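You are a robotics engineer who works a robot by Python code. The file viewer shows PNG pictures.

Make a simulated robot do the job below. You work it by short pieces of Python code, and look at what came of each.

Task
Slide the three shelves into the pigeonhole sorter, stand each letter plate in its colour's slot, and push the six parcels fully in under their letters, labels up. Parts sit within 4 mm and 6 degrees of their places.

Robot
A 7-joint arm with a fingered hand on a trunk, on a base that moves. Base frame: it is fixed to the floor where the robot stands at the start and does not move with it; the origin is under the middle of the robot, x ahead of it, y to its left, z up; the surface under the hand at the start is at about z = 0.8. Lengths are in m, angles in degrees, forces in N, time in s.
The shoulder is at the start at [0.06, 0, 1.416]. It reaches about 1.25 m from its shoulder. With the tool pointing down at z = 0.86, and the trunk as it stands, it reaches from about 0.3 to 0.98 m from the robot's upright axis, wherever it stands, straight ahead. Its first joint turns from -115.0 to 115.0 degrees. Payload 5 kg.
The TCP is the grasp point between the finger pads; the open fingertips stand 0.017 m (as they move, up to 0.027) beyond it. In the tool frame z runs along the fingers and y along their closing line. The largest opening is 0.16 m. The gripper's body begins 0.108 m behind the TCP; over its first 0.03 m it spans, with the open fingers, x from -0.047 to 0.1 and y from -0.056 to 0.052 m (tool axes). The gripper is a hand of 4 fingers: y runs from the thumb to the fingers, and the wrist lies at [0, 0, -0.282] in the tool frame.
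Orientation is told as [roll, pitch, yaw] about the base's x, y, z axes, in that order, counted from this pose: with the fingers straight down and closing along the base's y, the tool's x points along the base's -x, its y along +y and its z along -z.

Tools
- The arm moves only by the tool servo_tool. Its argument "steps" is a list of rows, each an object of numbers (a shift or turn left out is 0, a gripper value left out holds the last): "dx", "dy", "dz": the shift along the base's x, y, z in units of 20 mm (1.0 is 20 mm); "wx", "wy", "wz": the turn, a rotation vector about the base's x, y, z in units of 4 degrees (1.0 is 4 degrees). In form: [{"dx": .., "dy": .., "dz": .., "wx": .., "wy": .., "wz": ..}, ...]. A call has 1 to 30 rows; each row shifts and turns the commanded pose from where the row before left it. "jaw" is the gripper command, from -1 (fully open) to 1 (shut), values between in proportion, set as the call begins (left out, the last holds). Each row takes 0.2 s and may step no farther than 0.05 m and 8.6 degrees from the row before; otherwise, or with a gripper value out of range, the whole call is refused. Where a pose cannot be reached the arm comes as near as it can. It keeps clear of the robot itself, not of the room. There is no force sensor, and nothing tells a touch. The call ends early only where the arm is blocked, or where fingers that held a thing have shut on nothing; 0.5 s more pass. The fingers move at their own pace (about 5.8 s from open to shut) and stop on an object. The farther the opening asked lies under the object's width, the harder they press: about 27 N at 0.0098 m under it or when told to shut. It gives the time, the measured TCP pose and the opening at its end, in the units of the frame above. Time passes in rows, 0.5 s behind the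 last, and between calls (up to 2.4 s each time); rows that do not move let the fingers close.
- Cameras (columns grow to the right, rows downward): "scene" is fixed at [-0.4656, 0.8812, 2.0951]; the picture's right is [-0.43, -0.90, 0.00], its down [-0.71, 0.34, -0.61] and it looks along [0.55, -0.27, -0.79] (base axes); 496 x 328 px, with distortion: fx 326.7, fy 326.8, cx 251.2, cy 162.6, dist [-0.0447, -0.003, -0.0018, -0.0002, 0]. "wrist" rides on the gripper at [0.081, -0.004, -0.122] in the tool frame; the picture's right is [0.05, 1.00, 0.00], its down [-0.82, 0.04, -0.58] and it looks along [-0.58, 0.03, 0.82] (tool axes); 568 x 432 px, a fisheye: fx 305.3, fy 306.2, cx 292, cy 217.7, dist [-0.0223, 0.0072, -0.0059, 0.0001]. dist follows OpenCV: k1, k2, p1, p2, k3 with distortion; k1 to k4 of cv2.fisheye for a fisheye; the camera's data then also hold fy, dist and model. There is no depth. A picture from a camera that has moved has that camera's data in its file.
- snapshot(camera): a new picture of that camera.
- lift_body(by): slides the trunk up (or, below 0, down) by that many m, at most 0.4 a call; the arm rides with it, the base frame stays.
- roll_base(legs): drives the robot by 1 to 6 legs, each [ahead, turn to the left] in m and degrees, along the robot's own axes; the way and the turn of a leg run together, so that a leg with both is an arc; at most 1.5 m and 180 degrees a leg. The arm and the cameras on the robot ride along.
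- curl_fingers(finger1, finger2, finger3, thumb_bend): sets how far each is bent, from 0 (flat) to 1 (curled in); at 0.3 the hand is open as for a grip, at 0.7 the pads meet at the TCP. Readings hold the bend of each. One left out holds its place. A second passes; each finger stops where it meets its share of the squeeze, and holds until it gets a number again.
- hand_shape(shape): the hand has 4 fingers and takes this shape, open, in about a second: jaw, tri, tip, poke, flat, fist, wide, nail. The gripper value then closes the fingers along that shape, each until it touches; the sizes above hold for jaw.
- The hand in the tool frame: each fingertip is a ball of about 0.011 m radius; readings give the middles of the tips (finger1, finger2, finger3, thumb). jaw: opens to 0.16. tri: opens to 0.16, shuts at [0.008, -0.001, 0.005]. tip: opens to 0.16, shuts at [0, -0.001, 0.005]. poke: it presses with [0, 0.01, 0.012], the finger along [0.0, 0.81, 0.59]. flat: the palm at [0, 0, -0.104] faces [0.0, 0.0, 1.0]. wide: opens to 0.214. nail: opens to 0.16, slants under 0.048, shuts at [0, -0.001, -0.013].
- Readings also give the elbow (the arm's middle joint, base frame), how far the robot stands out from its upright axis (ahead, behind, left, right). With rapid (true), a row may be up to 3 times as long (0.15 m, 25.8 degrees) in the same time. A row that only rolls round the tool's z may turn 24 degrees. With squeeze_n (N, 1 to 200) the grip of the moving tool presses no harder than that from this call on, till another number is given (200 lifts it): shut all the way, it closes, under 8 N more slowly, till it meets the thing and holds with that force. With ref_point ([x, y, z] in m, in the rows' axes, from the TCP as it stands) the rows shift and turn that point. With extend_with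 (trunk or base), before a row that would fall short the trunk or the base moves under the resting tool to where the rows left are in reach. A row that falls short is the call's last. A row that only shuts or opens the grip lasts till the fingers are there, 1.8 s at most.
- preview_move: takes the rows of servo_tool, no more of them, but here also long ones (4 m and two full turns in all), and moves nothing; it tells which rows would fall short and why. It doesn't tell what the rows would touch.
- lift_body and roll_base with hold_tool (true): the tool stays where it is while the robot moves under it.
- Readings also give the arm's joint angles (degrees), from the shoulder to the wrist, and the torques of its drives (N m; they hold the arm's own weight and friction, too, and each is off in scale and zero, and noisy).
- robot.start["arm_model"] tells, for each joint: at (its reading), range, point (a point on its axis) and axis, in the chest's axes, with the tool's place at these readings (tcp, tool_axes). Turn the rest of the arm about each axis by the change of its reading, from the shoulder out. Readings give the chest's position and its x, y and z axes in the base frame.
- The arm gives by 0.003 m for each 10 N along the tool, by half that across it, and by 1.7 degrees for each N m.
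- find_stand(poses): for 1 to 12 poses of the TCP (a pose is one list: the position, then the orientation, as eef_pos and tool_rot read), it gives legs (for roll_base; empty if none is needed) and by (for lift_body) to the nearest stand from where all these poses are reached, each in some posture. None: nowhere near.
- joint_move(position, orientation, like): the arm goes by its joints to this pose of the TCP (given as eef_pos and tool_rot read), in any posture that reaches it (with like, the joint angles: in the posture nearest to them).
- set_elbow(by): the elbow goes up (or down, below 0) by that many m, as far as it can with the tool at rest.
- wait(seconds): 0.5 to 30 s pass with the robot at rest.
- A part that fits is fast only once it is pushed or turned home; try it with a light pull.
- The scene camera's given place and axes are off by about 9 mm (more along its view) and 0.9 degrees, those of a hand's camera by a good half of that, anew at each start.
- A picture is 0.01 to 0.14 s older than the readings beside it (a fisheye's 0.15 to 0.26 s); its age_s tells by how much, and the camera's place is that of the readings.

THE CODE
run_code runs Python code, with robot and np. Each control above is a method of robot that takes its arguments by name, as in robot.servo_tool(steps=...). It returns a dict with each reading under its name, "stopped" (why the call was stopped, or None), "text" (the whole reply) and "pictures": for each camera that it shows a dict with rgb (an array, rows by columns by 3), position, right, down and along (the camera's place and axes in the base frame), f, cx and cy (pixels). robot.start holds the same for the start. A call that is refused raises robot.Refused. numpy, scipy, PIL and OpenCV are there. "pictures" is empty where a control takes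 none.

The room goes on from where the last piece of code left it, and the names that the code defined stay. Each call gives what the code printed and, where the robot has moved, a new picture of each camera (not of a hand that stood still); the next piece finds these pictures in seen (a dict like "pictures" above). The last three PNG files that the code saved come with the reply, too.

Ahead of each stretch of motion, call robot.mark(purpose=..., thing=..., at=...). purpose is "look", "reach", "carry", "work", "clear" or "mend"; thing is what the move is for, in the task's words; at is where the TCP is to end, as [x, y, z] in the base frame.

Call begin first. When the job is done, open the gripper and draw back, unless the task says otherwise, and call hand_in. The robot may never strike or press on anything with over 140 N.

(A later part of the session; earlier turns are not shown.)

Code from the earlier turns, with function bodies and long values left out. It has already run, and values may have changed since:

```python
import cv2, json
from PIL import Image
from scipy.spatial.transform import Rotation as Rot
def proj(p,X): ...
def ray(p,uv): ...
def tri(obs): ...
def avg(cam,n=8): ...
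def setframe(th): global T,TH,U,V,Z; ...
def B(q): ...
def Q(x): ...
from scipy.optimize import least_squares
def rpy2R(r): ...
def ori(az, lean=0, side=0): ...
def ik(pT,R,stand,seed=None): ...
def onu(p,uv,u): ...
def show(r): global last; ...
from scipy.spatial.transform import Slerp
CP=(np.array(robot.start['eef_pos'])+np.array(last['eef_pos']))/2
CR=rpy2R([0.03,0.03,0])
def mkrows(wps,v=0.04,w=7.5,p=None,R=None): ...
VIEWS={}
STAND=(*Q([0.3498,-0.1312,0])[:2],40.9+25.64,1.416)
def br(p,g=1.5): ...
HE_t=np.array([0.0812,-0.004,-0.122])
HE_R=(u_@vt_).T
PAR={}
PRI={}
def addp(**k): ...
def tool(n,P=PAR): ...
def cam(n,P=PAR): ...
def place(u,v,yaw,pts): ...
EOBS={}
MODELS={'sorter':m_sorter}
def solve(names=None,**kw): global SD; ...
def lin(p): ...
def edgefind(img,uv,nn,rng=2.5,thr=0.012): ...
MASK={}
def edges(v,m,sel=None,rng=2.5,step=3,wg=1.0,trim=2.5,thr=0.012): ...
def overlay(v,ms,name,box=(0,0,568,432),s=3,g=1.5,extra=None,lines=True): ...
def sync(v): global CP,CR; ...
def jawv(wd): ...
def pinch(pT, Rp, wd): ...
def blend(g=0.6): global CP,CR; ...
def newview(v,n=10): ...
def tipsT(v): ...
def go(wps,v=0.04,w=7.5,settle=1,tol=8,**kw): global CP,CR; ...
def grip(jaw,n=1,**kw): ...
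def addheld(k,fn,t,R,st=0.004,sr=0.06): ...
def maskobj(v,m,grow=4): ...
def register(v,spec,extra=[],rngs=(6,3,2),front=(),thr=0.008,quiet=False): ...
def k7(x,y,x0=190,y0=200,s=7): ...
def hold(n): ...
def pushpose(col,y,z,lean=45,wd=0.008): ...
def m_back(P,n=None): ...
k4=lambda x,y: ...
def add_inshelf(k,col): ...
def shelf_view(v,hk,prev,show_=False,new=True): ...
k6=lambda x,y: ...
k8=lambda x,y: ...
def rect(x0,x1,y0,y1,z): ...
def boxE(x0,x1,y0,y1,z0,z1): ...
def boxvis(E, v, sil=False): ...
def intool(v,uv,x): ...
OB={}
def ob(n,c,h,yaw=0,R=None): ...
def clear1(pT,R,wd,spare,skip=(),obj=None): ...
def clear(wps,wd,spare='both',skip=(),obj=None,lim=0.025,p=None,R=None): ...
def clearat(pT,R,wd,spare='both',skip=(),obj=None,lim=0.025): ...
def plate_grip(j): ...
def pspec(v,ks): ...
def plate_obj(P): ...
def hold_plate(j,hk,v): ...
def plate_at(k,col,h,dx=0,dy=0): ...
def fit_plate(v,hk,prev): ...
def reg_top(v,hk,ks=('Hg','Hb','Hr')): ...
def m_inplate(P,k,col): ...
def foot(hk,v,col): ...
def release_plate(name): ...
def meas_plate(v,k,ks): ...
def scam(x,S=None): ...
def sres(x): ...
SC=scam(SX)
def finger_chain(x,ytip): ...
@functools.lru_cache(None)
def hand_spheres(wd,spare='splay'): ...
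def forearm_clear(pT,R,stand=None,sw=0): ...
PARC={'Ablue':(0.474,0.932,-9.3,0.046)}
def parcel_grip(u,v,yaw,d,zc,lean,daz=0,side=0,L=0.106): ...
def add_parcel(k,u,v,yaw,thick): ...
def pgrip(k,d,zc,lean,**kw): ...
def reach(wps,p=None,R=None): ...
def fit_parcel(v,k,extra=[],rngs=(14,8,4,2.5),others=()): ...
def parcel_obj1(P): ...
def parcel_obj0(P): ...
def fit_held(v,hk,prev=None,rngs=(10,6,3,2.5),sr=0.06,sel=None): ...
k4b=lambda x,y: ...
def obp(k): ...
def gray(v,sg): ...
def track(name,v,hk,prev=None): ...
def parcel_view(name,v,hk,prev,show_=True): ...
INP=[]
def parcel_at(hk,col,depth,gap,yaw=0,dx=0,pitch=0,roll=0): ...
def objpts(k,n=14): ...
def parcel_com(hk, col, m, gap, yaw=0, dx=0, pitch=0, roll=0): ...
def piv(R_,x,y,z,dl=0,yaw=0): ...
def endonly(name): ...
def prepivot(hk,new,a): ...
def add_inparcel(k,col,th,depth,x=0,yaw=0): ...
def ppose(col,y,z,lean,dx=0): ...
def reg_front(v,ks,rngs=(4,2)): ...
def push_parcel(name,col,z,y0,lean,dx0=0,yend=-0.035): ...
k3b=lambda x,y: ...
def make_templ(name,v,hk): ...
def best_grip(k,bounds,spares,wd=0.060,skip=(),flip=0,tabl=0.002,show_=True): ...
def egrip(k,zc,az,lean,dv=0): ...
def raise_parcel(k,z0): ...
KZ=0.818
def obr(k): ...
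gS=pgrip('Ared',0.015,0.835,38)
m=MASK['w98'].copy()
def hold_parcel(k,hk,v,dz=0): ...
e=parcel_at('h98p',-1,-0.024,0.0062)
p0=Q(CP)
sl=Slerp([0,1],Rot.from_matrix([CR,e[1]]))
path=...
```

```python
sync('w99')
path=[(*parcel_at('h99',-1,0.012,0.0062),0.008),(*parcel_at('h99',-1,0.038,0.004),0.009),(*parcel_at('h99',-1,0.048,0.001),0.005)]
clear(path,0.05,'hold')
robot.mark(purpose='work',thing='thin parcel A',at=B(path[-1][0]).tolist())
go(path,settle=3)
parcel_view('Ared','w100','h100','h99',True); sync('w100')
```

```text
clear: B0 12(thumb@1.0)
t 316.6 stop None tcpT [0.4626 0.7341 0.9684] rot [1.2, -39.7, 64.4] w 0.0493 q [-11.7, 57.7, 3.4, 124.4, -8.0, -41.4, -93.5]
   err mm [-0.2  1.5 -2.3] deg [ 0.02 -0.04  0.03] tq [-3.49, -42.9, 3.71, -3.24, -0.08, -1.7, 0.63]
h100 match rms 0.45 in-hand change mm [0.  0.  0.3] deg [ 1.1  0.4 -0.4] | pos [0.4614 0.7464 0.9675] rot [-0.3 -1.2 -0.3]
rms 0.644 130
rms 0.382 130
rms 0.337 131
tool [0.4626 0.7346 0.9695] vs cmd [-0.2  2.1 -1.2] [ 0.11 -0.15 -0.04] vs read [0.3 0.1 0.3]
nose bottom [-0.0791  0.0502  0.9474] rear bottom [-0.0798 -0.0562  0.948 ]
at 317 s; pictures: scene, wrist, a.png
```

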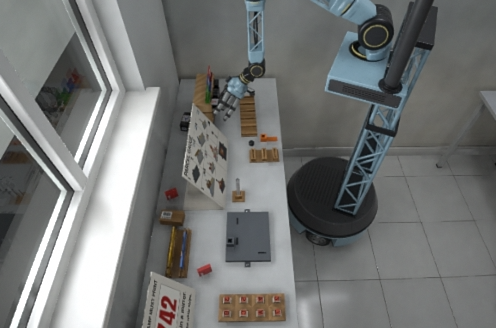

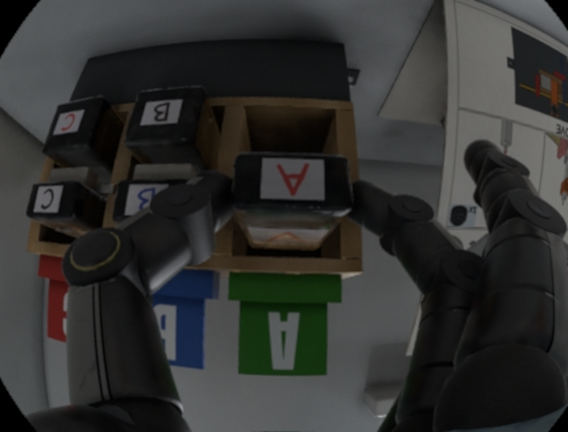

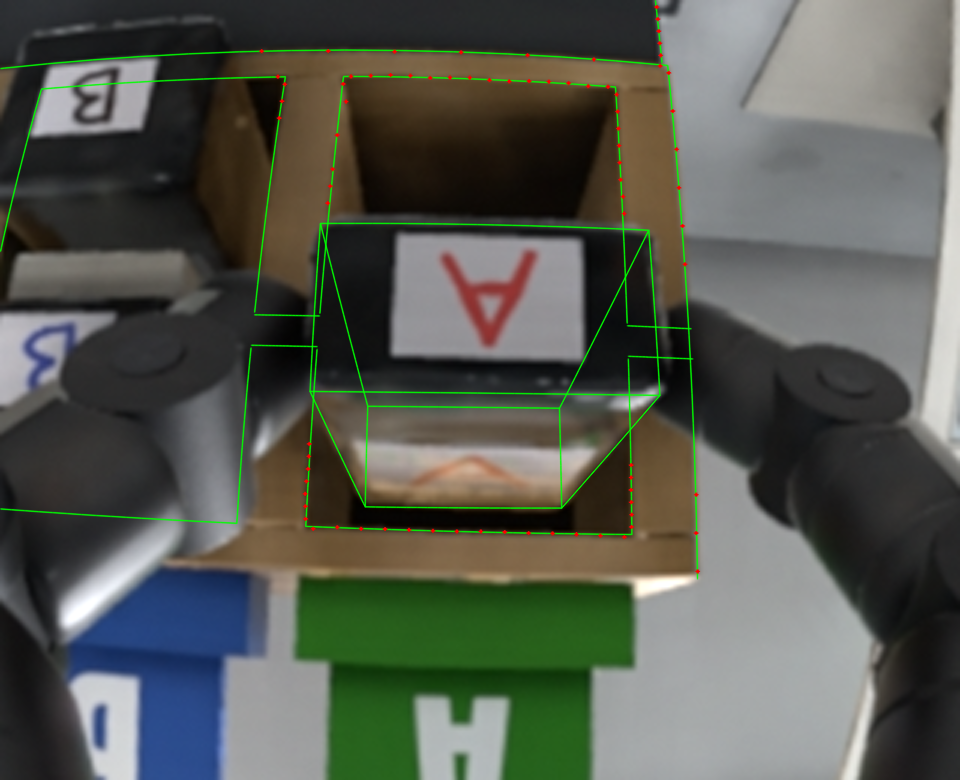

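```python
robot.mark(purpose='clear',thing='thin parcel A',at=CP.tolist())
grip(jawv(0.061),2); newview('w101'); add_inparcel('A0',-1,0,0.050); reg_front('w101',INP+['A0']); sync('w101')
overlay('w101',['A0','sorter'],'a.png',(130,80,450,340),3,g=2)
push_parcel('thin parcel A',-1,0.9618,-0.059,42)
newview('w102')
```

```text
t 318.3 stop None tcpT [0.4626 0.7341 0.9684] rot [1.2, -39.3, 64.4] w 0.0609 q [-11.8, 57.6, 3.4, 124.3, -8.0, -40.7, -93.4]
   tips [[0.0302, 0.123, -0.0133], [-0.0005, 0.0406, 0.0061], [-0.0294, 0.1227, -0.0139], [0.0006, -0.0441, 0.0035]]
rms 0.561 128
rms 0.359 124
tool [0.4625 0.7345 0.9694] vs cmd [-0.1 -0.1 -0.1] [-0.44 -0.   -0.01] vs read [-0.7 -0.3  0.3]
t 319.3 stop None tcpT [0.461  0.7057 0.9698] rot [1.1, -39.4, 64.4] w 0.0608 q [-11.7, 57.4, 2.9, 127.9, -8.3, -44.2, -93.6]
   err mm [-0.5 -1.8  0.4] deg [0.05 0.04 0.02] tq [-3.49, -39.88, 2.45, -2.96, -0.17, -1.58, 0.31]
t 321.6 stop None tcpT [0.4615 0.6994 0.9658] rot [0.5, -41.9, 64.1] w 0.0156 q [-12.3, 58.9, 2.4, 129.3, -6.9, -49.8, -94.1]
   err mm [-0.2  0.1  0.3] deg [-0.1   0.37  0.05] tq [-2.51, -41.89, 4.11, -1.08, -0.12, -1.71, 0.48]
t 324.3 stop None tcpT [0.4604 0.7361 0.9646] rot [-0.1, -41.6, 64.0] w 0.0126 q [-13.4, 59.0, 2.7, 124.4, -5.3, -44.7, -94.0]
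   err mm [-1.3 -7.1 -0.9] deg [-0.4  -0.07 -0.45] tq [-3.73, -49.18, 3.94, -13.36, -0.28, -4.69, 0.46]
[[0.0305, 0.1249, -0.0153], [0.0003, 0.0169, 0.0069], [-0.0306, 0.1246, -0.015], [0.0007, -0.0176, 0.0023]]
pinch at [-0.001  -0.0422  0.9609]
at 324 s; pictures: scene, wrist, a.png
```

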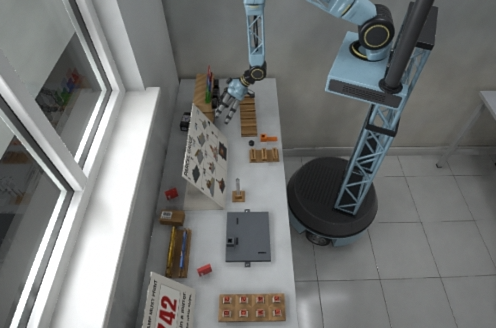

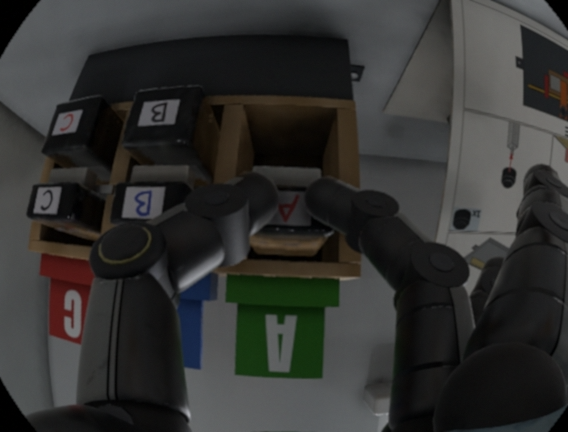

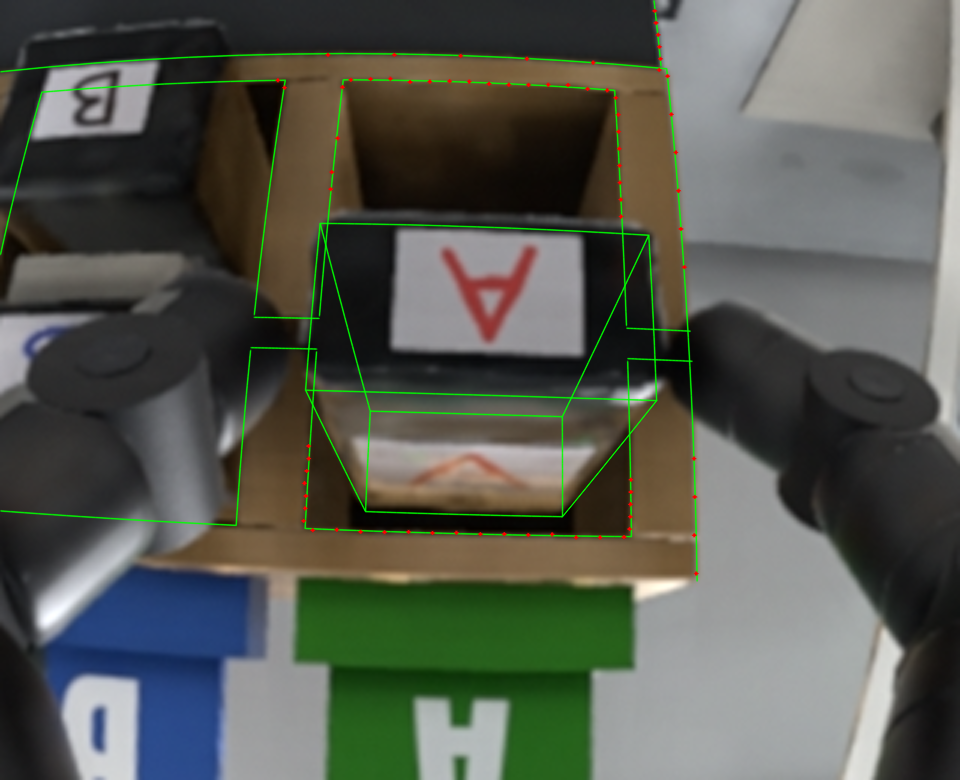

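```python
PAR['A0d']=0.0815; INP.append('A0'); ob('A0',(PAR['su']-PAR['pit'],PAR['sv']+0.029,0.9618),(0.025,0.0555,0.0135))
addp(wv=(1.036,0.01),wy=(0.0,0.02),wz=(0.8,0.002))
MODELS['wl']=lambda P,n: place(0.476,P['wv'],P['wy'],[[(a_,0,P['wz']),(a_+0.08,0,P['wz'])] for a_ in (-0.14,-0.06,0.02,0.10,0.18)])
for v in ['w38','w39','w40','w41','w44','w45','w47','w49','w50','w52']:
    PAR['wv']=1.036; PAR['wy']=0
    m=MASK[v].copy(); MASK[v]=m|maskobj(v,'roof',4)
    import io,contextlib
    with contextlib.redirect_stdout(io.StringIO()):
        for rg in (5,2.5):
            n=edges(v,'wl',rng=rg,thr=0.003); solve(['wv','wy'],pts=False,ekeys=[(v,'wl')],bkeys=[])
    MASK[v]=m
    print(v,n,round(PAR['wv'],4),round(np.degrees(PAR['wy']),2))
print(Q(MODELS['roof'](PAR,'w39').reshape(-1,3)).round(4),np.degrees(PAR['sy']))
overlay('w52',['wl','roof','Ablue'],'a.png',(260,0,568,260),3,g=2.2)
print(HE_t,Rot.from_matrix(HE_R).as_rotvec() if np.shape(HE_R)==(3,3) else HE_R)
```

```text
w38 46 1.0381 0.62
w39 43 1.0384 0.37
w40 36 1.0364 -1.38
w41 48 1.0393 0.5
w44 36 1.0358 1.45
w45 35 1.035 1.59
w47 43 1.0347 1.91
w49 50 1.0348 2.1
w50 49 1.033 2.56
w52 45 1.0357 1.94
[[0.4155 0.7816 0.9958]
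 [0.6681 0.7817 0.9958]
 [0.6681 0.7817 0.9958]
 [0.6681 0.8748 0.9958]
 [0.6681 0.8748 0.9958]
 [0.4154 0.8747 0.9958]
 [0.4154 0.8747 0.9958]
 [0.4155 0.7816 0.9958]] 0.019289497761991375
[ 0.0812 -0.004  -0.122 ] [-0.4918 -0.4651  1.4682]
at 324 s; pictures: a.png
```

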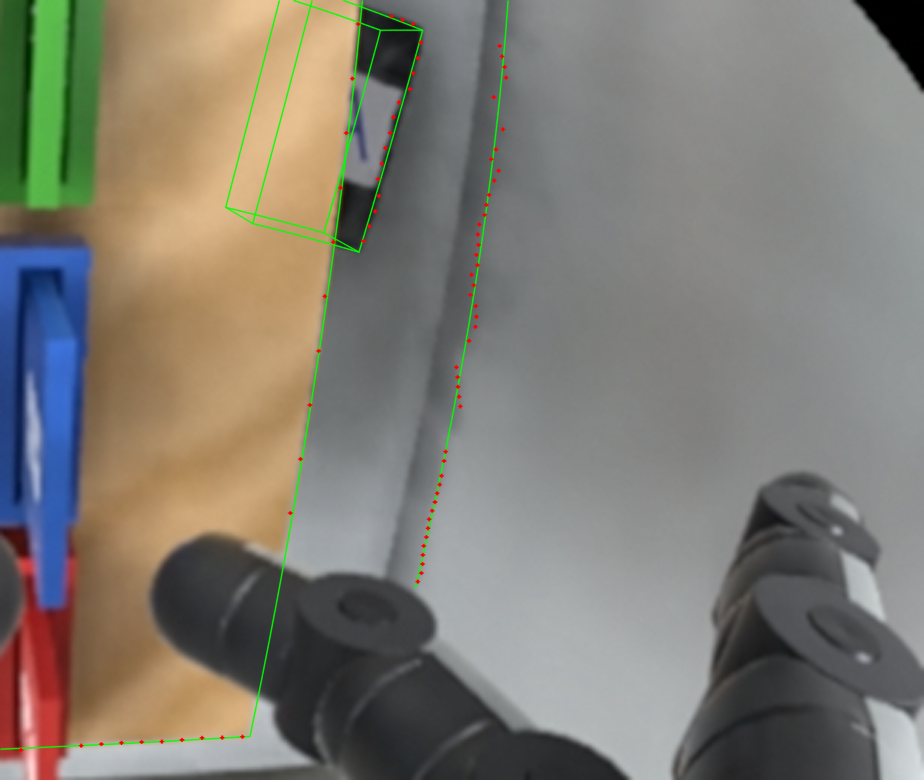

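```python
PRI['wv']=1.021
for v in ['w38','w39','w40','w41','w44','w45','w47','w49','w50','w52']:
    PAR['wv']=1.021; PAR['wy']=0
    m=MASK[v].copy(); MASK[v]=m|maskobj(v,'roof',4)
    with contextlib.redirect_stdout(io.StringIO()):
        for rg in (4,2):
            n=edges(v,'wl',rng=rg,thr=0.003); solve(['wv','wy'],pts=False,ekeys=[(v,'wl')],bkeys=[])
    MASK[v]=m
    print(v,n,round(PAR['wv'],4),round(np.degrees(PAR['wy']),2))
print(Q(MODELS['corner'](PAR,'w39').reshape(-1,3)))
print([k for k in EOBS if k[1]=='corner'])
overlay('w99',['corner','wl'],'a.png',(0,0,568,432),2,g=2.2)
overlay('w49',['corner','wl'],'b.png',(0,0,568,432),2,g=2)
overlay('w35',['corner','wl'],'c.png',(0,0,568,432),2,g=2)
```

```text
w38 58 1.0208 -0.01
w39 57 1.0207 -0.05
w40 56 1.0204 0.05
w41 53 1.0208 -0.01
w44 45 1.0208 -0.01
w45 45 1.0211 -0.03
w47 45 1.0208 -0.03
w49 58 1.0204 -0.03
w50 58 1.0207 -0.02
w52 57 1.0207 0.04
[[0.895 1.04  0.83 ]
 [0.895 1.04  0.91 ]
 [0.895 1.04  0.91 ]
 [0.895 1.04  0.99 ]
 [0.895 1.04  0.99 ]
 [0.895 1.04  1.07 ]]
[]
at 324 s; pictures: a.png, b.png, c.png
```

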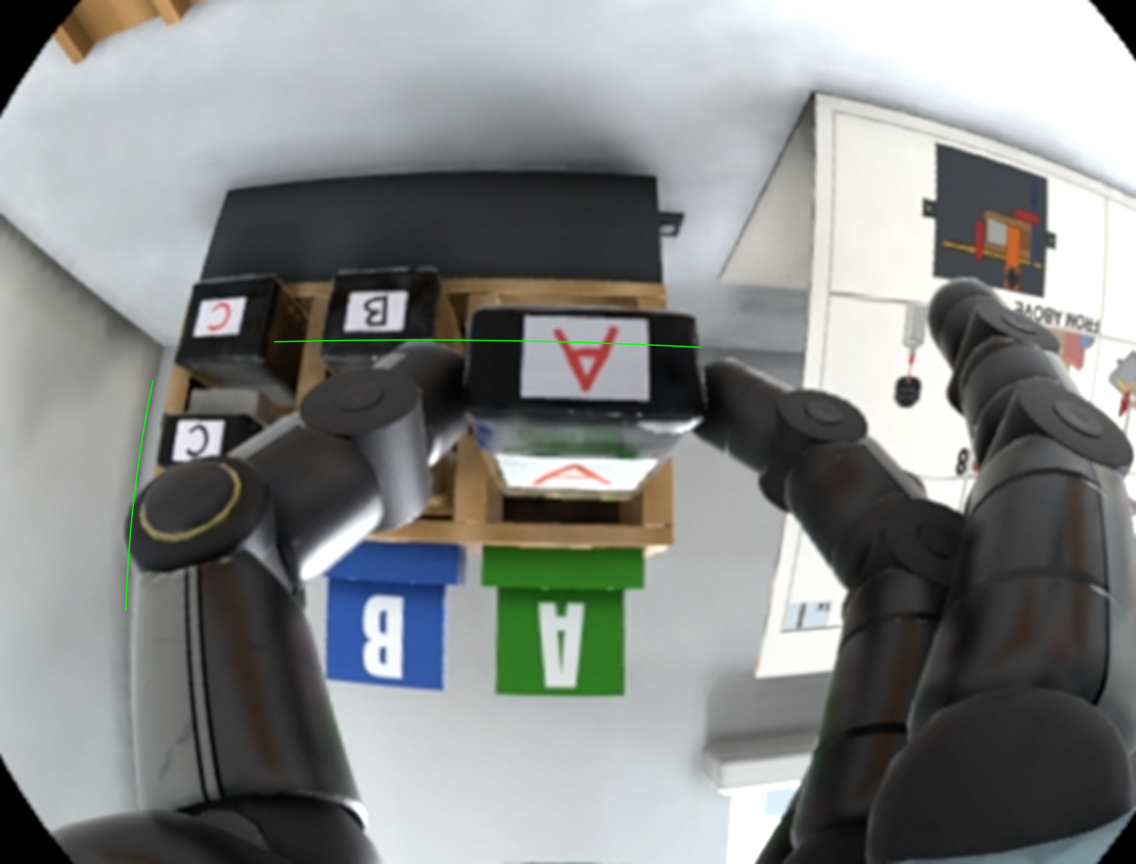

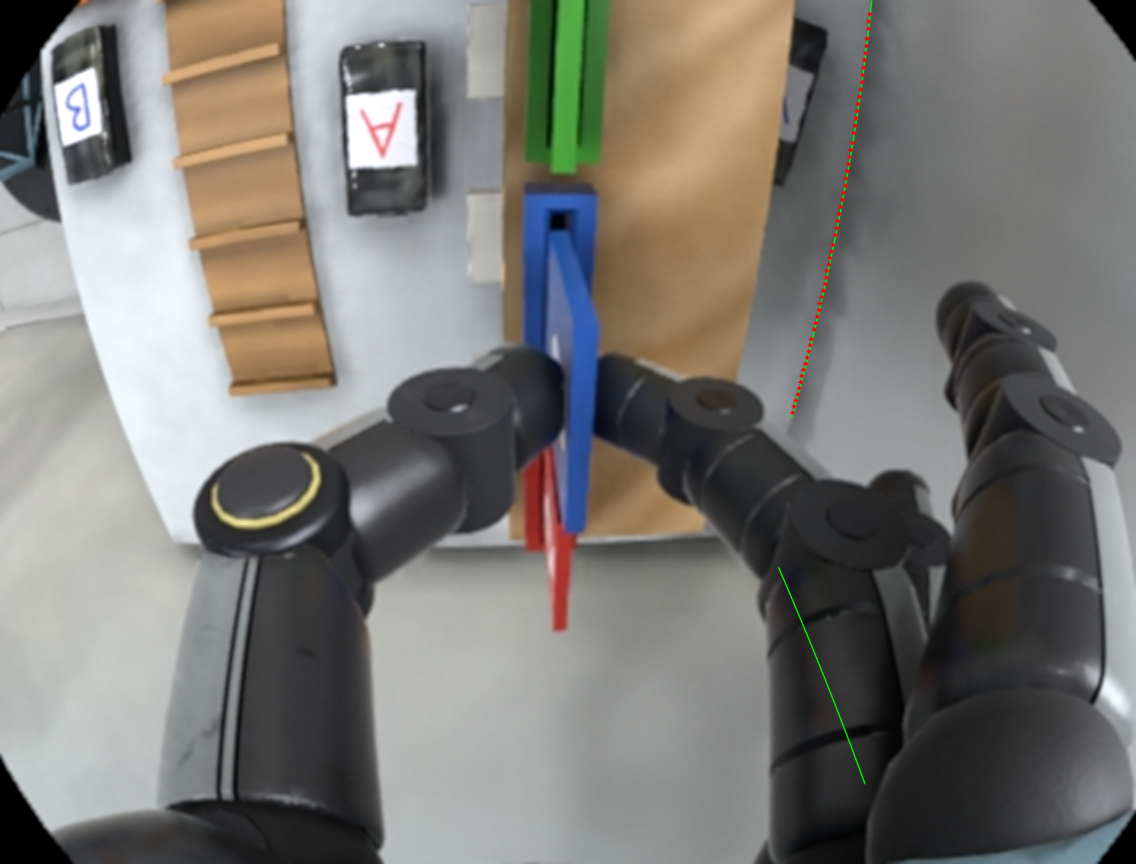

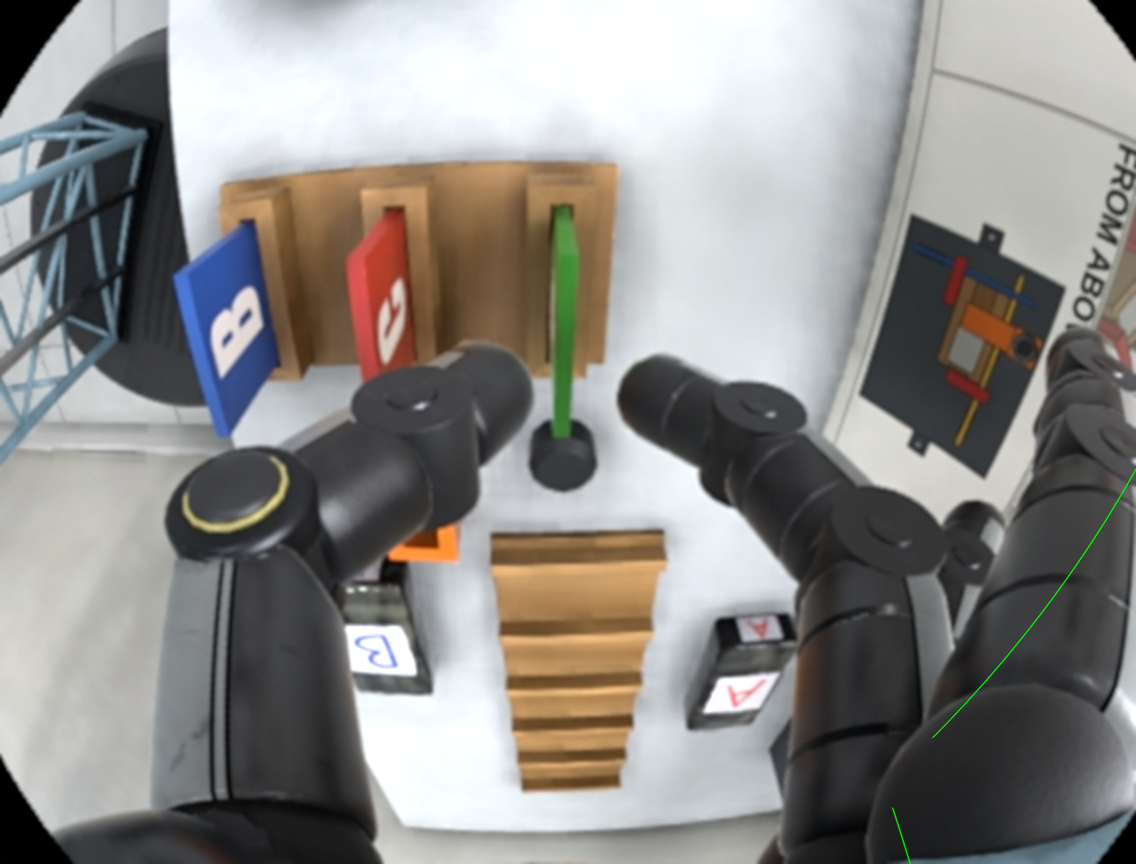

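```python
print(Q(SC['position']))
zs=np.arange(0.82,1.5,0.08)
MODELS['corner']=lambda P,n: B(np.array([[(P['cu'],P['cv'],z),(P['cu'],P['cv'],z+0.08)] for z in zs]))
good=[]
for v in VIEWS:
    if not v.startswith('w') or v not in MASK: continue
    try:
        m=MASK[v].copy(); MASK[v]=cv2.dilate(m|maskobj(v,'sorter',6),np.ones((9,9),np.uint8)); n=edges(v,'corner',rng=6,thr=0.003); MASK[v]=m
    except Exception as e_:
        MASK[v]=m; continue
    if n>15:
        ei,tt,f_,nn,wg=EOBS[(v,'corner')]; c=cam(v); d=Q(ray(c,f_)); pos=Q(c['position'])
        a=np.arctan2(d[:,1],d[:,0]); a0=np.arctan2(1.04-pos[1],0.895-pos[0]); off=(a-a0)*np.hypot(1.04-pos[1],0.895-pos[0])*1000
        mad=np.median(np.abs(off-np.median(off)))
        print(v,n,pos.round(2),'bearing %.0f'%np.degrees(a0),'off mm %.1f mad %.1f'%(np.median(off),mad))
        if mad<0.8: good.append((a0,np.median(off)))
g_=np.array(good); A_=np.stack([-np.sin(g_[:,0]),np.cos(g_[:,0])],1); o=least_squares(lambda y:A_@y-g_[:,1],[0,0],loss='soft_l1',f_scale=0.5); print(o.x,np.round(o.fun,1))
```

```text
[-0.8046  0.5938  2.1037]
w0 21 [0.43 0.51 1.37] bearing 49 off mm 4.3 mad 0.2
w13 20 [0.54 0.61 0.97] bearing 51 off mm 4.8 mad 0.1
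w14 18 [0.54 0.61 0.98] bearing 50 off mm 5.0 mad 0.1
w15 50 [0.66 0.56 1.01] bearing 64 off mm 5.0 mad 0.2
w30 16 [0.48 0.62 1.05] bearing 45 off mm 4.2 mad 0.1
w34 25 [0.46 0.61 0.97] bearing 45 off mm 3.2 mad 0.1
w53 16 [-0.02  0.32  0.95] bearing 38 off mm 4.0 mad 0.6
w63 27 [0.63 0.62 0.87] bearing 58 off mm 5.4 mad 0.1
w64 26 [0.63 0.62 0.87] bearing 58 off mm 4.8 mad 0.1
w65 18 [0.62 0.6  0.9 ] bearing 58 off mm 5.1 mad 0.2
w66 26 [0.52 0.51 0.96] bearing 55 off mm 6.0 mad 0.4
w72 23 [0.54 0.61 0.91] bearing 51 off mm 4.5 mad 0.2
w73 23 [0.54 0.61 0.91] bearing 51 off mm 4.5 mad 0.0
w74 21 [0.54 0.59 0.91] bearing 52 off mm 5.9 mad 0.2
w93 18 [0.54 0.6  1.  ] bearing 51 off mm 3.8 mad 0.1
w100 27 [0.47 0.6  1.01] bearing 46 off mm 4.6 mad 0.2
w101 28 [0.47 0.6  1.01] bearing 46 off mm 4.2 mad 0.3
w102 39 [0.46 0.6  1.  ] bearing 45 off mm 4.5 mad 0.6
[-5.718   0.3815] [ 0.3 -0.1 -0.3  0.3  0.1  1.1 -0.2 -0.4  0.3  0.  -1.1  0.1  0.1 -1.2  0.9 -0.2  0.1 -0.2]
at 324 s; pictures: none, as the robot has not moved
```

```python
PAR['cu'],PAR['cv']=0.8893,1.0404
Sn=avg('scene',16); SCn=dict(SC); SCn.update(rgb=Sn['rgb'],rgbf=Sn['rgbf'])
zz=np.linspace(0.86,1.22,25); X_=B(np.stack([np.full(25,PAR['cu']),np.full(25,PAR['cv']),zz],1)); uv=proj(SCn,X_); d=proj(SCn,X_+[0,0,1e-3])-uv; d/=np.linalg.norm(d,axis=1,keepdims=True); nn=np.stack([-d[:,1],d[:,0]],-1)
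f_,ok,gm=edgefind(lin(SCn),uv,nn,3,0.002)
print(np.array([onu(SCn,p_,PAR['cu']) for p_ in f_[ok]]).reshape(-1,3)[:,1].round(4))
im=cv2.resize(br(SCn,1.6)[20:150,120:260],None,fx=7,fy=7,interpolation=cv2.INTER_CUBIC)
for p_ in np.r_[uv,proj(SCn,B(np.array([(u_,1.0207,0.8) for u_ in np.linspace(0.6,0.87,8)])))]: cv2.circle(im,(int((p_[0]-120+.5)*7),int((p_[1]-20+.5)*7)),2,(255,0,0),-1)
Image.fromarray(im).save('a.png')
# path over the sorter
CPsave=(CP.copy(),CR.copy()); blend(0.3)
p0=Q(CP); AU,AV=PAR['Ablueu'],0.9315
path=[(p0+[0,-0.035,0.002],None,0.012),((0.47,0.70,1.04),ori(90,20),0.03),((0.48,0.735,1.115),ori(88,0),0.03),((0.49,0.80,1.125),ori(20,0)),((0.49,0.84,1.125),ori(-30,0)),((AU,0.915,1.10),ori(-90,0)),((AU,0.926,1.01),ori(-90,0),0.022)]
clear(path[:1],0.014,'splay',lim=0.04); clear(path[1:],0.13,'splay',lim=0.05,p=B(path[0][0]),R=CR); reach(path); print(len(mkrows(path,w=8.4)[0]))
qq=np.array(last['joint angles'],float)
for wp in path[1:]:
    qq,e_,_=ik(wp[0],wp[1],STAND,qq); print(qq,e_)
CP,CR=CPsave
```

```text
[1.041  1.0404 1.0404 1.041  1.0416 1.0423 1.0416 1.0416 1.0416 1.0416 1.0404 1.0404 1.0404 1.041  1.0404 1.0416 1.041  1.0415 1.041  1.041  1.0398 1.041
 1.041  1.041  1.042 ]
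clear: A0 4(thumb@0.17), tab-1 18(thumb@0.17), B0 26(thumb@0.17), wall1 33(thumb@0.17), shelves 33(thumb@0.17), wall0 34(f2@0.17), roofb 37(thumb@0.17), tab0 38(thumb@0.17)
clear: wallB 14(cam@1.0), backw 24(f3@1.0), roofb 25(f3@1.0), wall2 27(f3@1.0), B0 34(thumb@0.01), Pg 39(thumb@0.72), wall0 42(thumb@1.0), C0 47(f3@1.0), tab0 49(thumb@0.01)
reach 0.494..0.848 forearm {}
37
[-15.  44.   0. 123. -21.  -8. -77.] 0.0
[-16.  42.   0. 105.  -0.  33. -95.] 0.0
[-19.  46.  -4.  94.   4.  40. -31.] 0.0
[-22.  50.  -8.  87.   9.  44.  17.] 0.0
[-26.  59. -14.  71.  15.  51.  75.] 0.0
[-18.  67.  -0.  66.  -0.  47.  85.] 0.0
at 324 s; pictures: a.png
```

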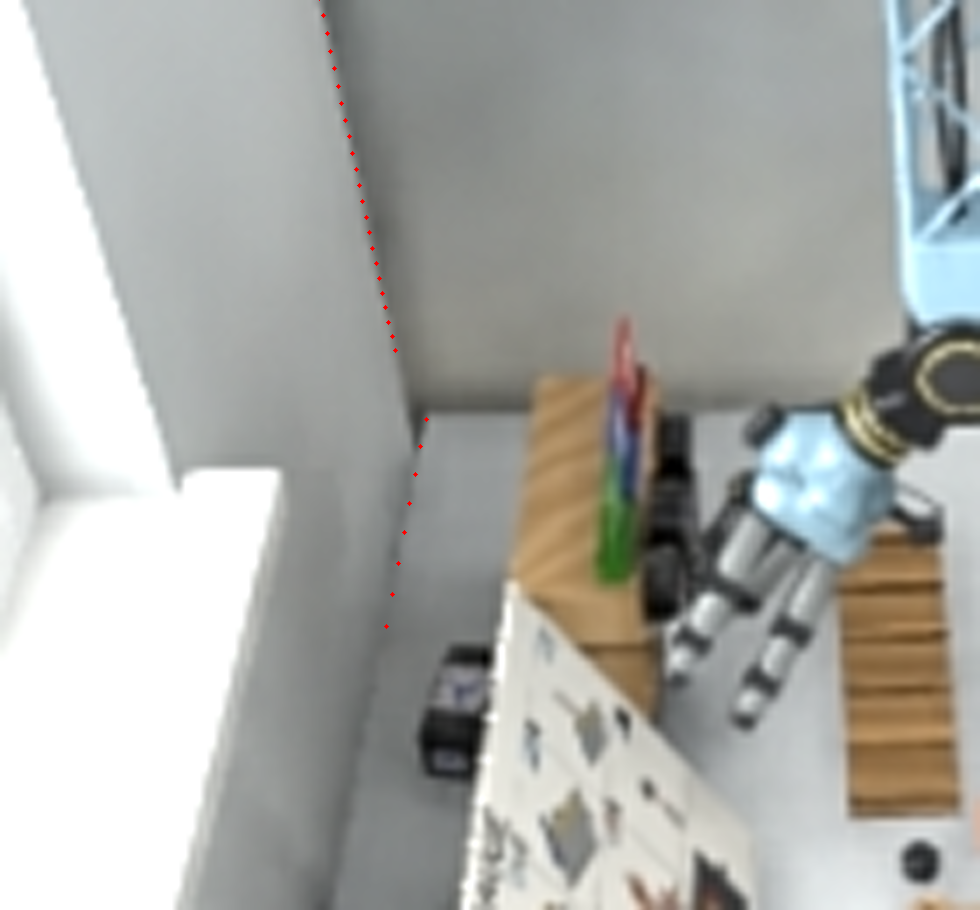

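```python
t_,R_=np.array(last['eef_pos']),rpy2R(last['tool_rot'])
def scene_ov(Sx,t_,R_,box,s_=11,name='a.png',g=1.4):
    x0,y0,x1,y1=box; im=cv2.resize(br(Sx,g)[y0:y1,x0:x1],None,fx=s_,fy=s_,interpolation=cv2.INTER_CUBIC); raw=im.copy()
    def ln(a,b,col):
        p_=proj(Sx,np.array([a,b])@R_.T+t_); p_=((p_-[x0,y0]+.5)*s_).astype(int); cv2.line(im,tuple(map(int,p_[0])),tuple(map(int,p_[1])),col,1,cv2.LINE_AA)
    for a,b in boxE(-0.05,0.05,-0.056,0.052,-0.167,-0.108): ln(a,b,(255,0,0))
    for a,b in boxE(0.06,0.1,-0.024,0.016,-0.138,-0.108): ln(a,b,(0,255,0))
    ln((0,0,0),(0,0,-0.282),(255,255,0))
    Image.fromarray(np.hstack([raw,im])).save(name)
scene_ov(SCn,t_,R_,(205,45,275,130))
```

```text
at 324 s; pictures: a.png
```

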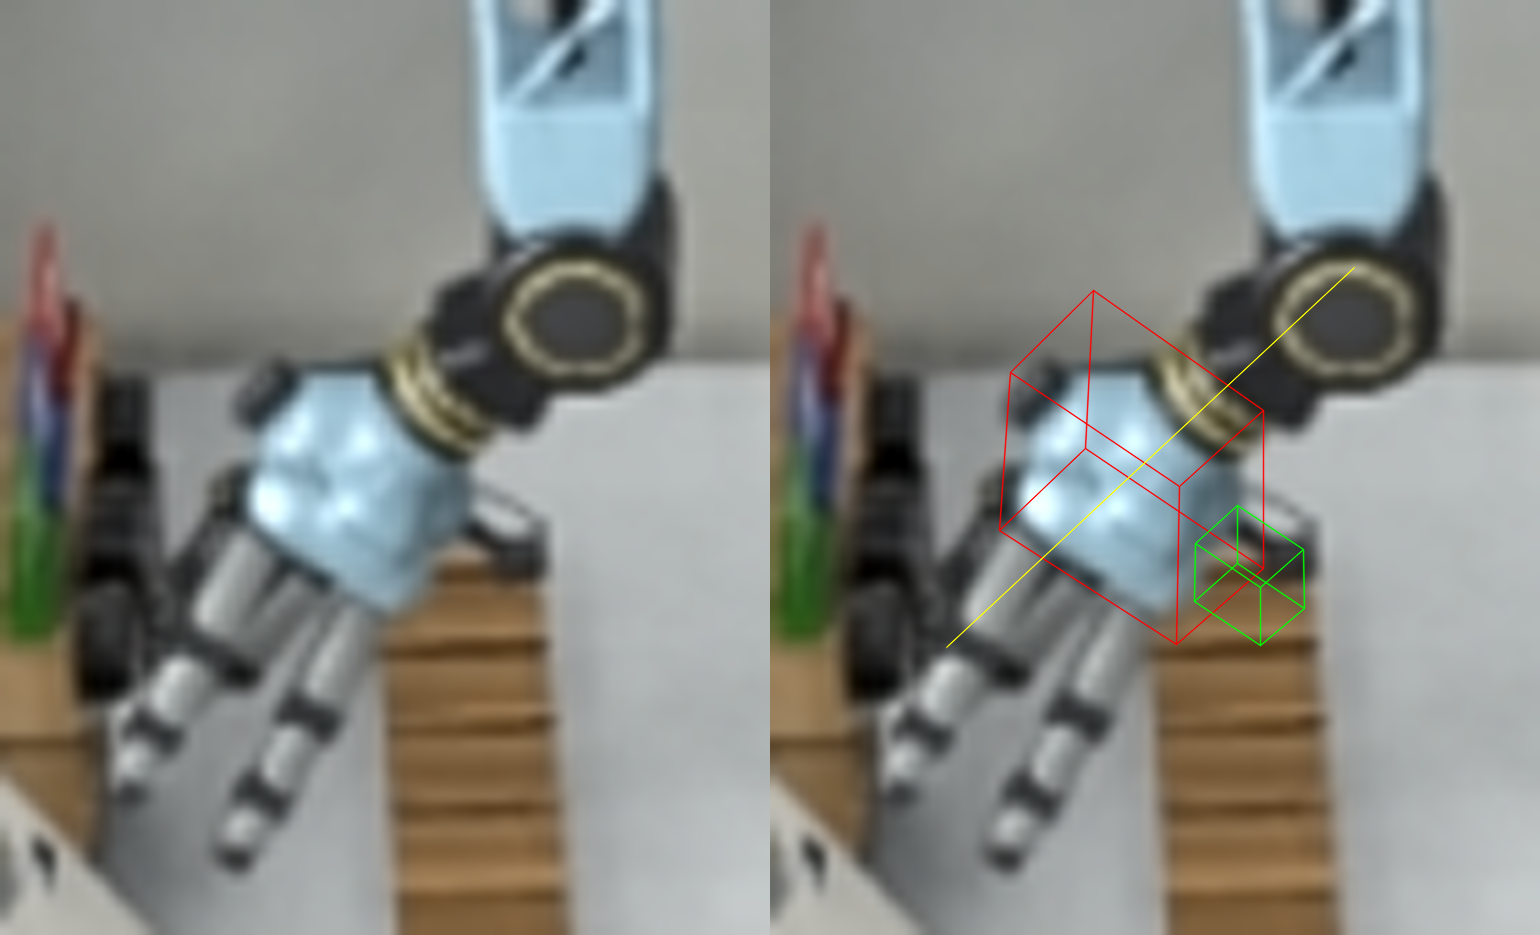

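```python
blend(0.2)
p0=Q(CP); AU=PAR['Ablueu']
path=[(p0+[0,-0.035,0.002],None,0.012),((0.47,0.70,1.03),ori(81,22),0.025),((0.478,0.725,1.105),ori(79,4),0.022),((0.485,0.765,1.125),ori(52,0)),((0.49,0.80,1.125),ori(20,0)),((0.49,0.84,1.125),ori(-30,0)),((AU,0.905,1.11),ori(-88,0)),((AU,0.918,1.07),ori(-90,0),0.022),((AU,0.922,1.0),ori(-90,0),0.02)]
clear(path[1:],0.13,'splay',lim=0.05,p=B(path[0][0]),R=CR)
robot.mark(purpose='clear',thing='thin parcel A',at=B(path[0][0]).tolist())
r=go(path[:1],settle=0,tol=12)
robot.mark(purpose='reach',thing='thick parcel A',at=B([AU,0.932,0.838]).tolist())
r=go(path[1:],w=8.4,settle=3,jaw=jawv(0.13),tol=12)
newview('w103'); overlay('w103',['Ablue','roof','wl'],'a.png',(0,0,568,432),2,g=2)
Sn=avg('scene',16); SCn=dict(SC); SCn.update(rgb=Sn['rgb'],rgbf=Sn['rgbf']); scene_ov(SCn,*tool('w103'),(145,25,225,125),9,'b.png')
```

```text
clear: backw 14(f3@1.0), roofb 14(f3@1.0), wall2 18(f3@1.0), wallB 18(cam@1.0), B0 35(thumb@0.01), C0 36(f3@1.0), wall0 37(thumb@1.0), Pg 42(thumb@0.69), wall3 48(f3@1.0), tab0 49(thumb@0.01)
t 325.4 stop None tcpT [0.4618 0.708  0.9677] rot [-0.2, -42.3, 64.3] w 0.0147 q [-12.2, 58.7, 3.1, 128.5, -5.8, -49.0, -95.1]
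   err mm [0.4 1.2 0.4] deg [ 0.38 -0.13 -0.12] tq [-2.26, -39.71, 1.99, -3.28, 0.0, -1.52, 0.33]
t 333.5 stop None tcpT [0.4769 0.9207 0.9993] rot [0.0, -0.2, -115.9] w 0.1284 q [-37.9, 73.6, -38.7, 67.3, 47.4, 54.6, 59.5]
   err mm [ 1.  -1.3 -0.7] deg [-0.2   0.   -0.26] tq [-4.11, -54.64, -7.53, -11.93, -0.1, -0.19, 0.2]
at 334 s; pictures: scene, wrist, a.png, b.png
```

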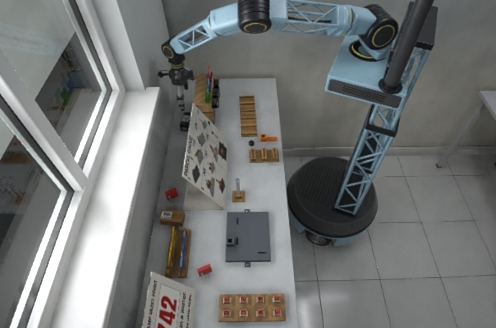

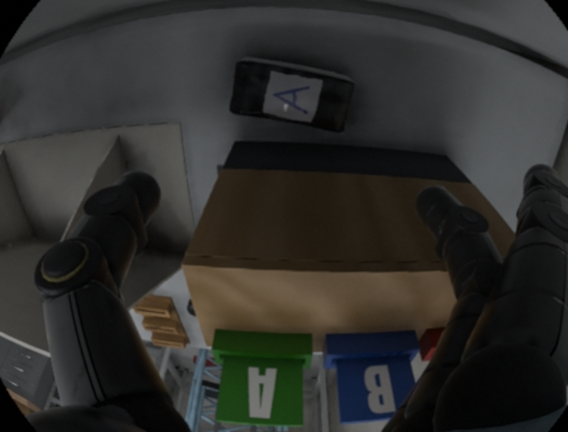

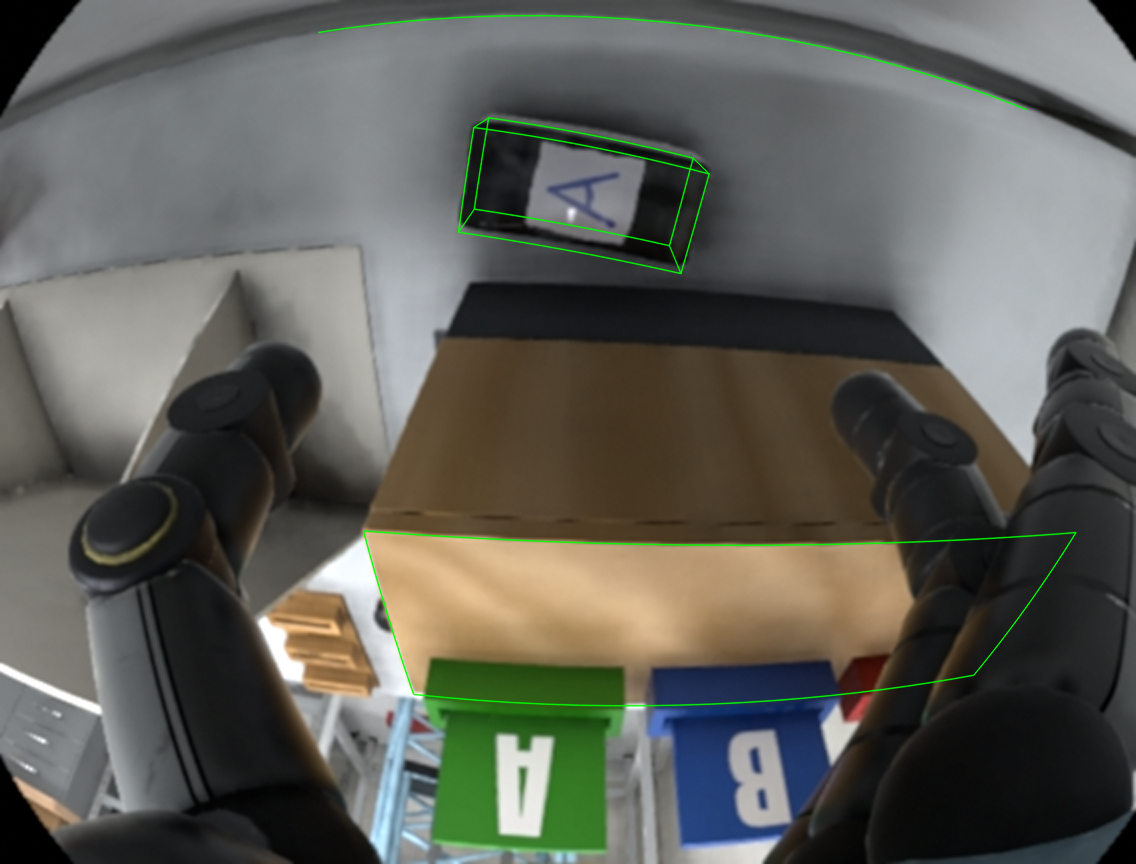

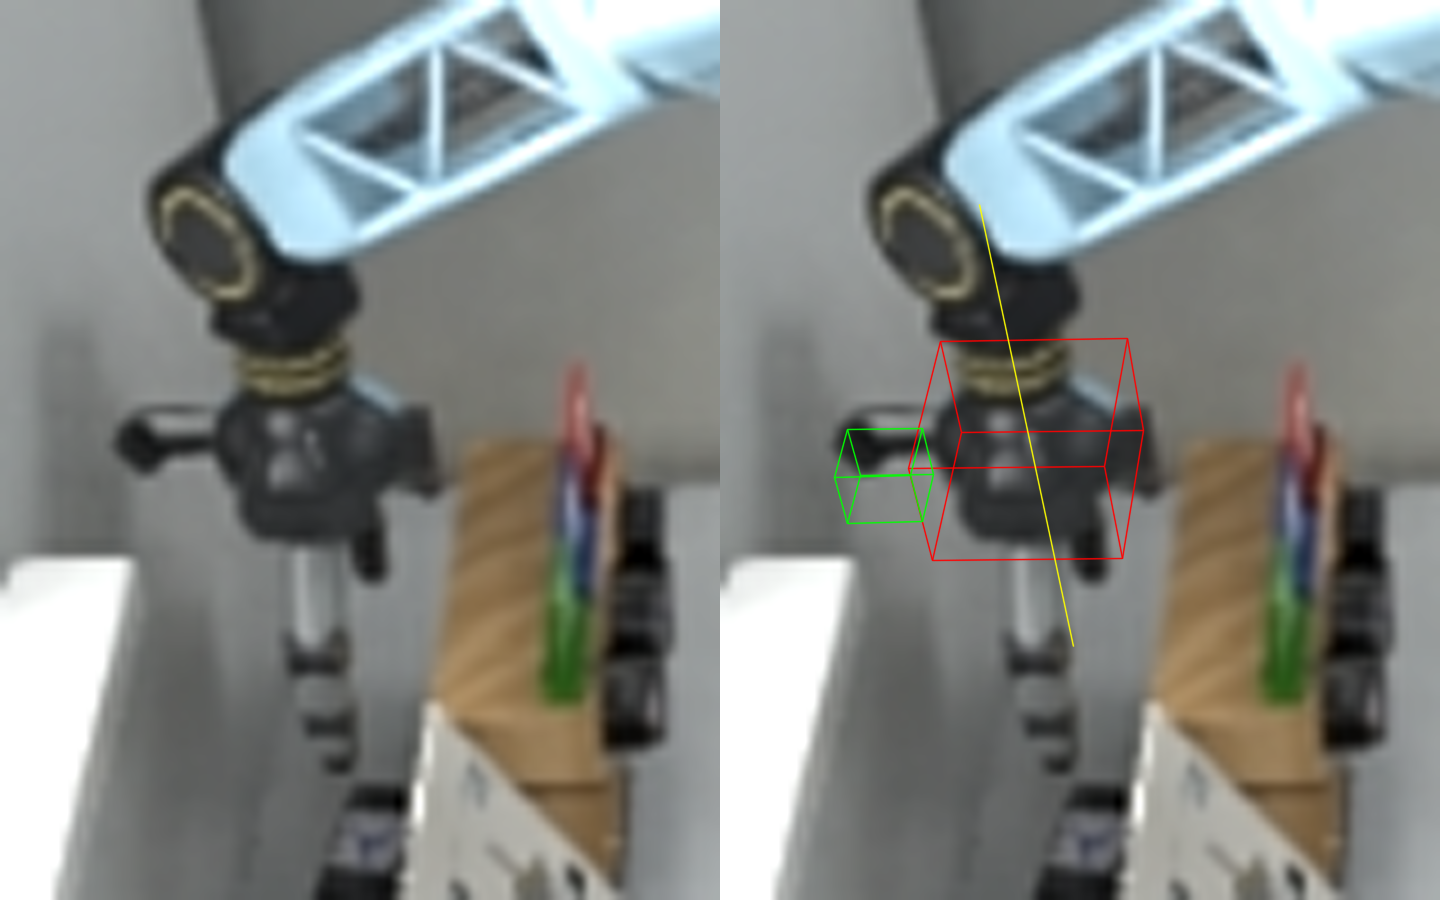

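```python
register('w103',{'roof':None,'wl':None},rngs=(4,2),thr=0.004); fit_parcel('w103','Ablue',rngs=(4,2.5)); obp('Ablue')
def in_tool(Sx,t_,R_):
    p=dict(Sx); p.update(position=R_.T@(Sx['position']-t_),right=R_.T@Sx['right'],down=R_.T@Sx['down'],along=R_.T@Sx['along']); return p
c1=in_tool(SCn,*tool('w102')); c2=in_tool(SCn,*tool('w103'))
P1=lambda a,b:(205+a/11-.5,45+b/11-.5); P2=lambda a,b:(145+a/9-.5,25+b/9-.5)
for a,b in [((280,360),(428,410)),((290,370),(412,412)),((238,410),(436,480)),((545,525),(140,410)),((545,570),(115,440))]:
    print(tri([(c1,P1(*a)),(c2,P2(*b))]))
scene_ov(SCn,*tool('w103'),(152,58,202,98),16,'a.png',g=2.2)
t0_,R0_=np.array(robot.start['eef_pos']),rpy2R(robot.start['tool_rot']); uv=proj(SC,t0_+R0_@[0,0,-0.13]).ravel().astype(int)
scene_ov(SC,t0_,R0_,(uv[0]-28,uv[1]-28,uv[0]+28,uv[1]+28),14,'b.png',g=2)
```

```text
rms 0.596 105
rms 0.568 103
tool [0.4765 0.9202 0.9993] vs cmd [ 0.5 -1.8 -0.7] [-0.21  0.05 -0.3 ] vs read [-0.1 -0.7 -0.4]
rms 0.975 50
rms 0.348 50
Ablue 0.4763 0.9358 -8.7

(array([-0.0654, -0.0005, -0.1599]), [array([0.2, 0.1]), array([0.2, 0.1])])
(array([-0.0578, -0.001 , -0.1587]), [array([0.4, 0.1]), array([0.4, 0.2])])
(array([-0.0621, -0.0071, -0.1216]), [array([-0.4, -0.1]), array([-0.4, -0.2])])
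(array([ 0.0837, -0.0045, -0.1651]), [array([0.2, 0. ]), array([0.2, 0.1])])
(array([ 0.1012, -0.0038, -0.1459]), [array([0.2, 0. ]), array([0.2, 0.1])])
Traceback (most recent call last):
  File "code150", line 10, in <module>
    scene_ov(SC,t0_,R0_,(uv[0]-28,uv[1]-28,uv[0]+28,uv[1]+28),14,'b.png',g=2)
    ~~~~~~~~^^^^^^^^^^^^^^^^^^^^^^^^^^^^^^^^^^^^^^^^^^^^^^^^^^^^^^^^^^^^^^^^^
  File "code148", line 3, in scene_ov
    x0,y0,x1,y1=box; im=cv2.resize(br(Sx,g)[y0:y1,x0:x1],None,fx=s_,fy=s_,interpolation=cv2.INTER_CUBIC); raw=im.copy()
                        ~~~~~~~~~~^^^^^^^^^^^^^^^^^^^^^^^^^^^^^^^^^^^^^^^^^^^^^^^^^^^^^^^^^^^^^^^^^^^^^^
cv2.error: OpenCV(4.12.0) /io/opencv/modules/imgproc/src/resize.cpp:4208: error: (-215:Assertion failed) !ssize.empty() in function 'resize'
at 334 s; pictures: a.png
```

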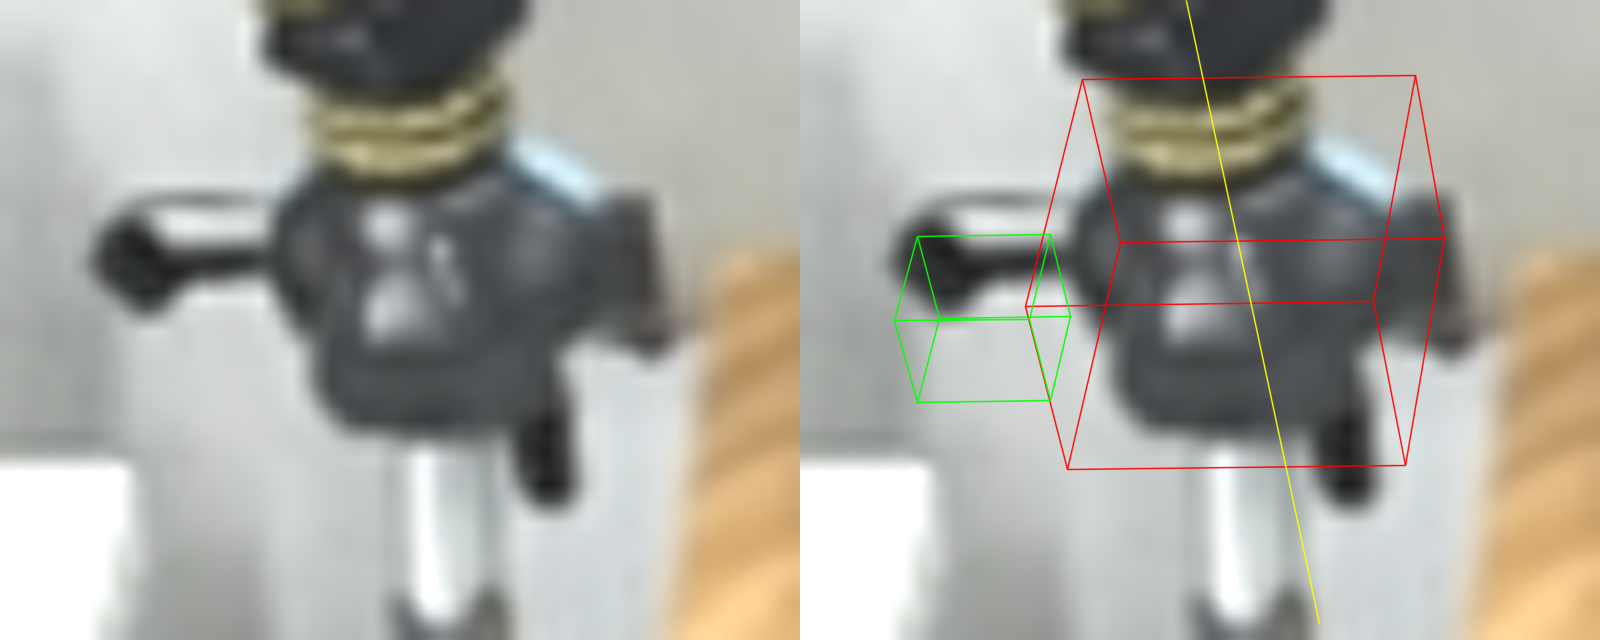

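```python
sync('w103'); OB['wallB'][0][1]=1.141
gT=pinch((PAR['Ablueu']+0.0005,0.9360,0.835),ori(-90,0),0.11); print(gT[0])
path=[(np.r_[gT[0][0],0.933,0.965],gT[1],0.012),(np.r_[gT[0][0],0.935,0.90],gT[1],0.014),(np.r_[gT[0][0],0.935,0.882],gT[1],0.007)]
clear(path,0.13,'splay'); clearat(*gT,0.13,'both')
r=go(path,settle=3,tol=6)
newview('w104')
MODELS['sback']=lambda P,n: B(np.array([[(0.4155,0.8747,0.9958),(0.5418,0.8747,0.9958)],[(0.4155,0.8747,0.872),(0.5418,0.8747,0.872)],[(0.5418,0.8747,0.872),(0.668,0.8747,0.872)],[(0.4155,0.8747,0.872),(0.4155,0.8747,0.9958)]]))
register('w104',{'sback':None,'wl':None},rngs=(5,2),thr=0.004)
overlay('w104',['Ablue','sback','wl'],'a.png',(0,0,568,432),2,g=2)
Sn=avg('scene',16); SCn=dict(SC); SCn.update(rgb=Sn['rgb'],rgbf=Sn['rgbf']); scene_ov(SCn,*tool('w104'),(150,55,220,140),11,'b.png',g=1.7)
```

```text
[0.477 0.936 0.84 ]
clear: wallB 6(cam@0.86), backw 9(f3@0.1), roofb 9(f3@0.1), wall0 12(palm@1.0), wall1 12(palm@1.0), wall2 12(f3@0.14), shelves 17(f3@1.0), floor 24(f3@1.0)
clear: wallB 5(cam@1.0), Ablue 8(thumb@1.0), backw 13(palm@1.0), wall0 13(palm@1.0), wall1 13(palm@1.0), roofb 13(palm@1.0), shelves 14(palm@1.0), floor 19(f3@1.0), wall2 19(f3@1.0), table 22(thumb@1.0), B0 22(palm@1.0), A0 22(palm@1.0)
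t 336.6 stop None tcpT [0.4778 0.9366 0.8833] rot [1.0, -0.2, -115.4] w 0.1284 q [-34.9, 85.2, -37.1, 56.1, 48.5, 52.0, 62.7]
   err mm [0.8 1.6 1.3] deg [-0.2  -0.15  0.24] tq [-1.62, -55.39, -7.93, -9.94, -0.09, -0.33, 0.31]
rms 0.617 94
rms 0.619 95
tool [0.4777 0.9367 0.8839] vs cmd [0.7 1.7 1.9] [-0.21 -0.04  0.01] vs read [0.2 0.2 0.1]
at 337 s; pictures: scene, wrist, a.png, b.png
```

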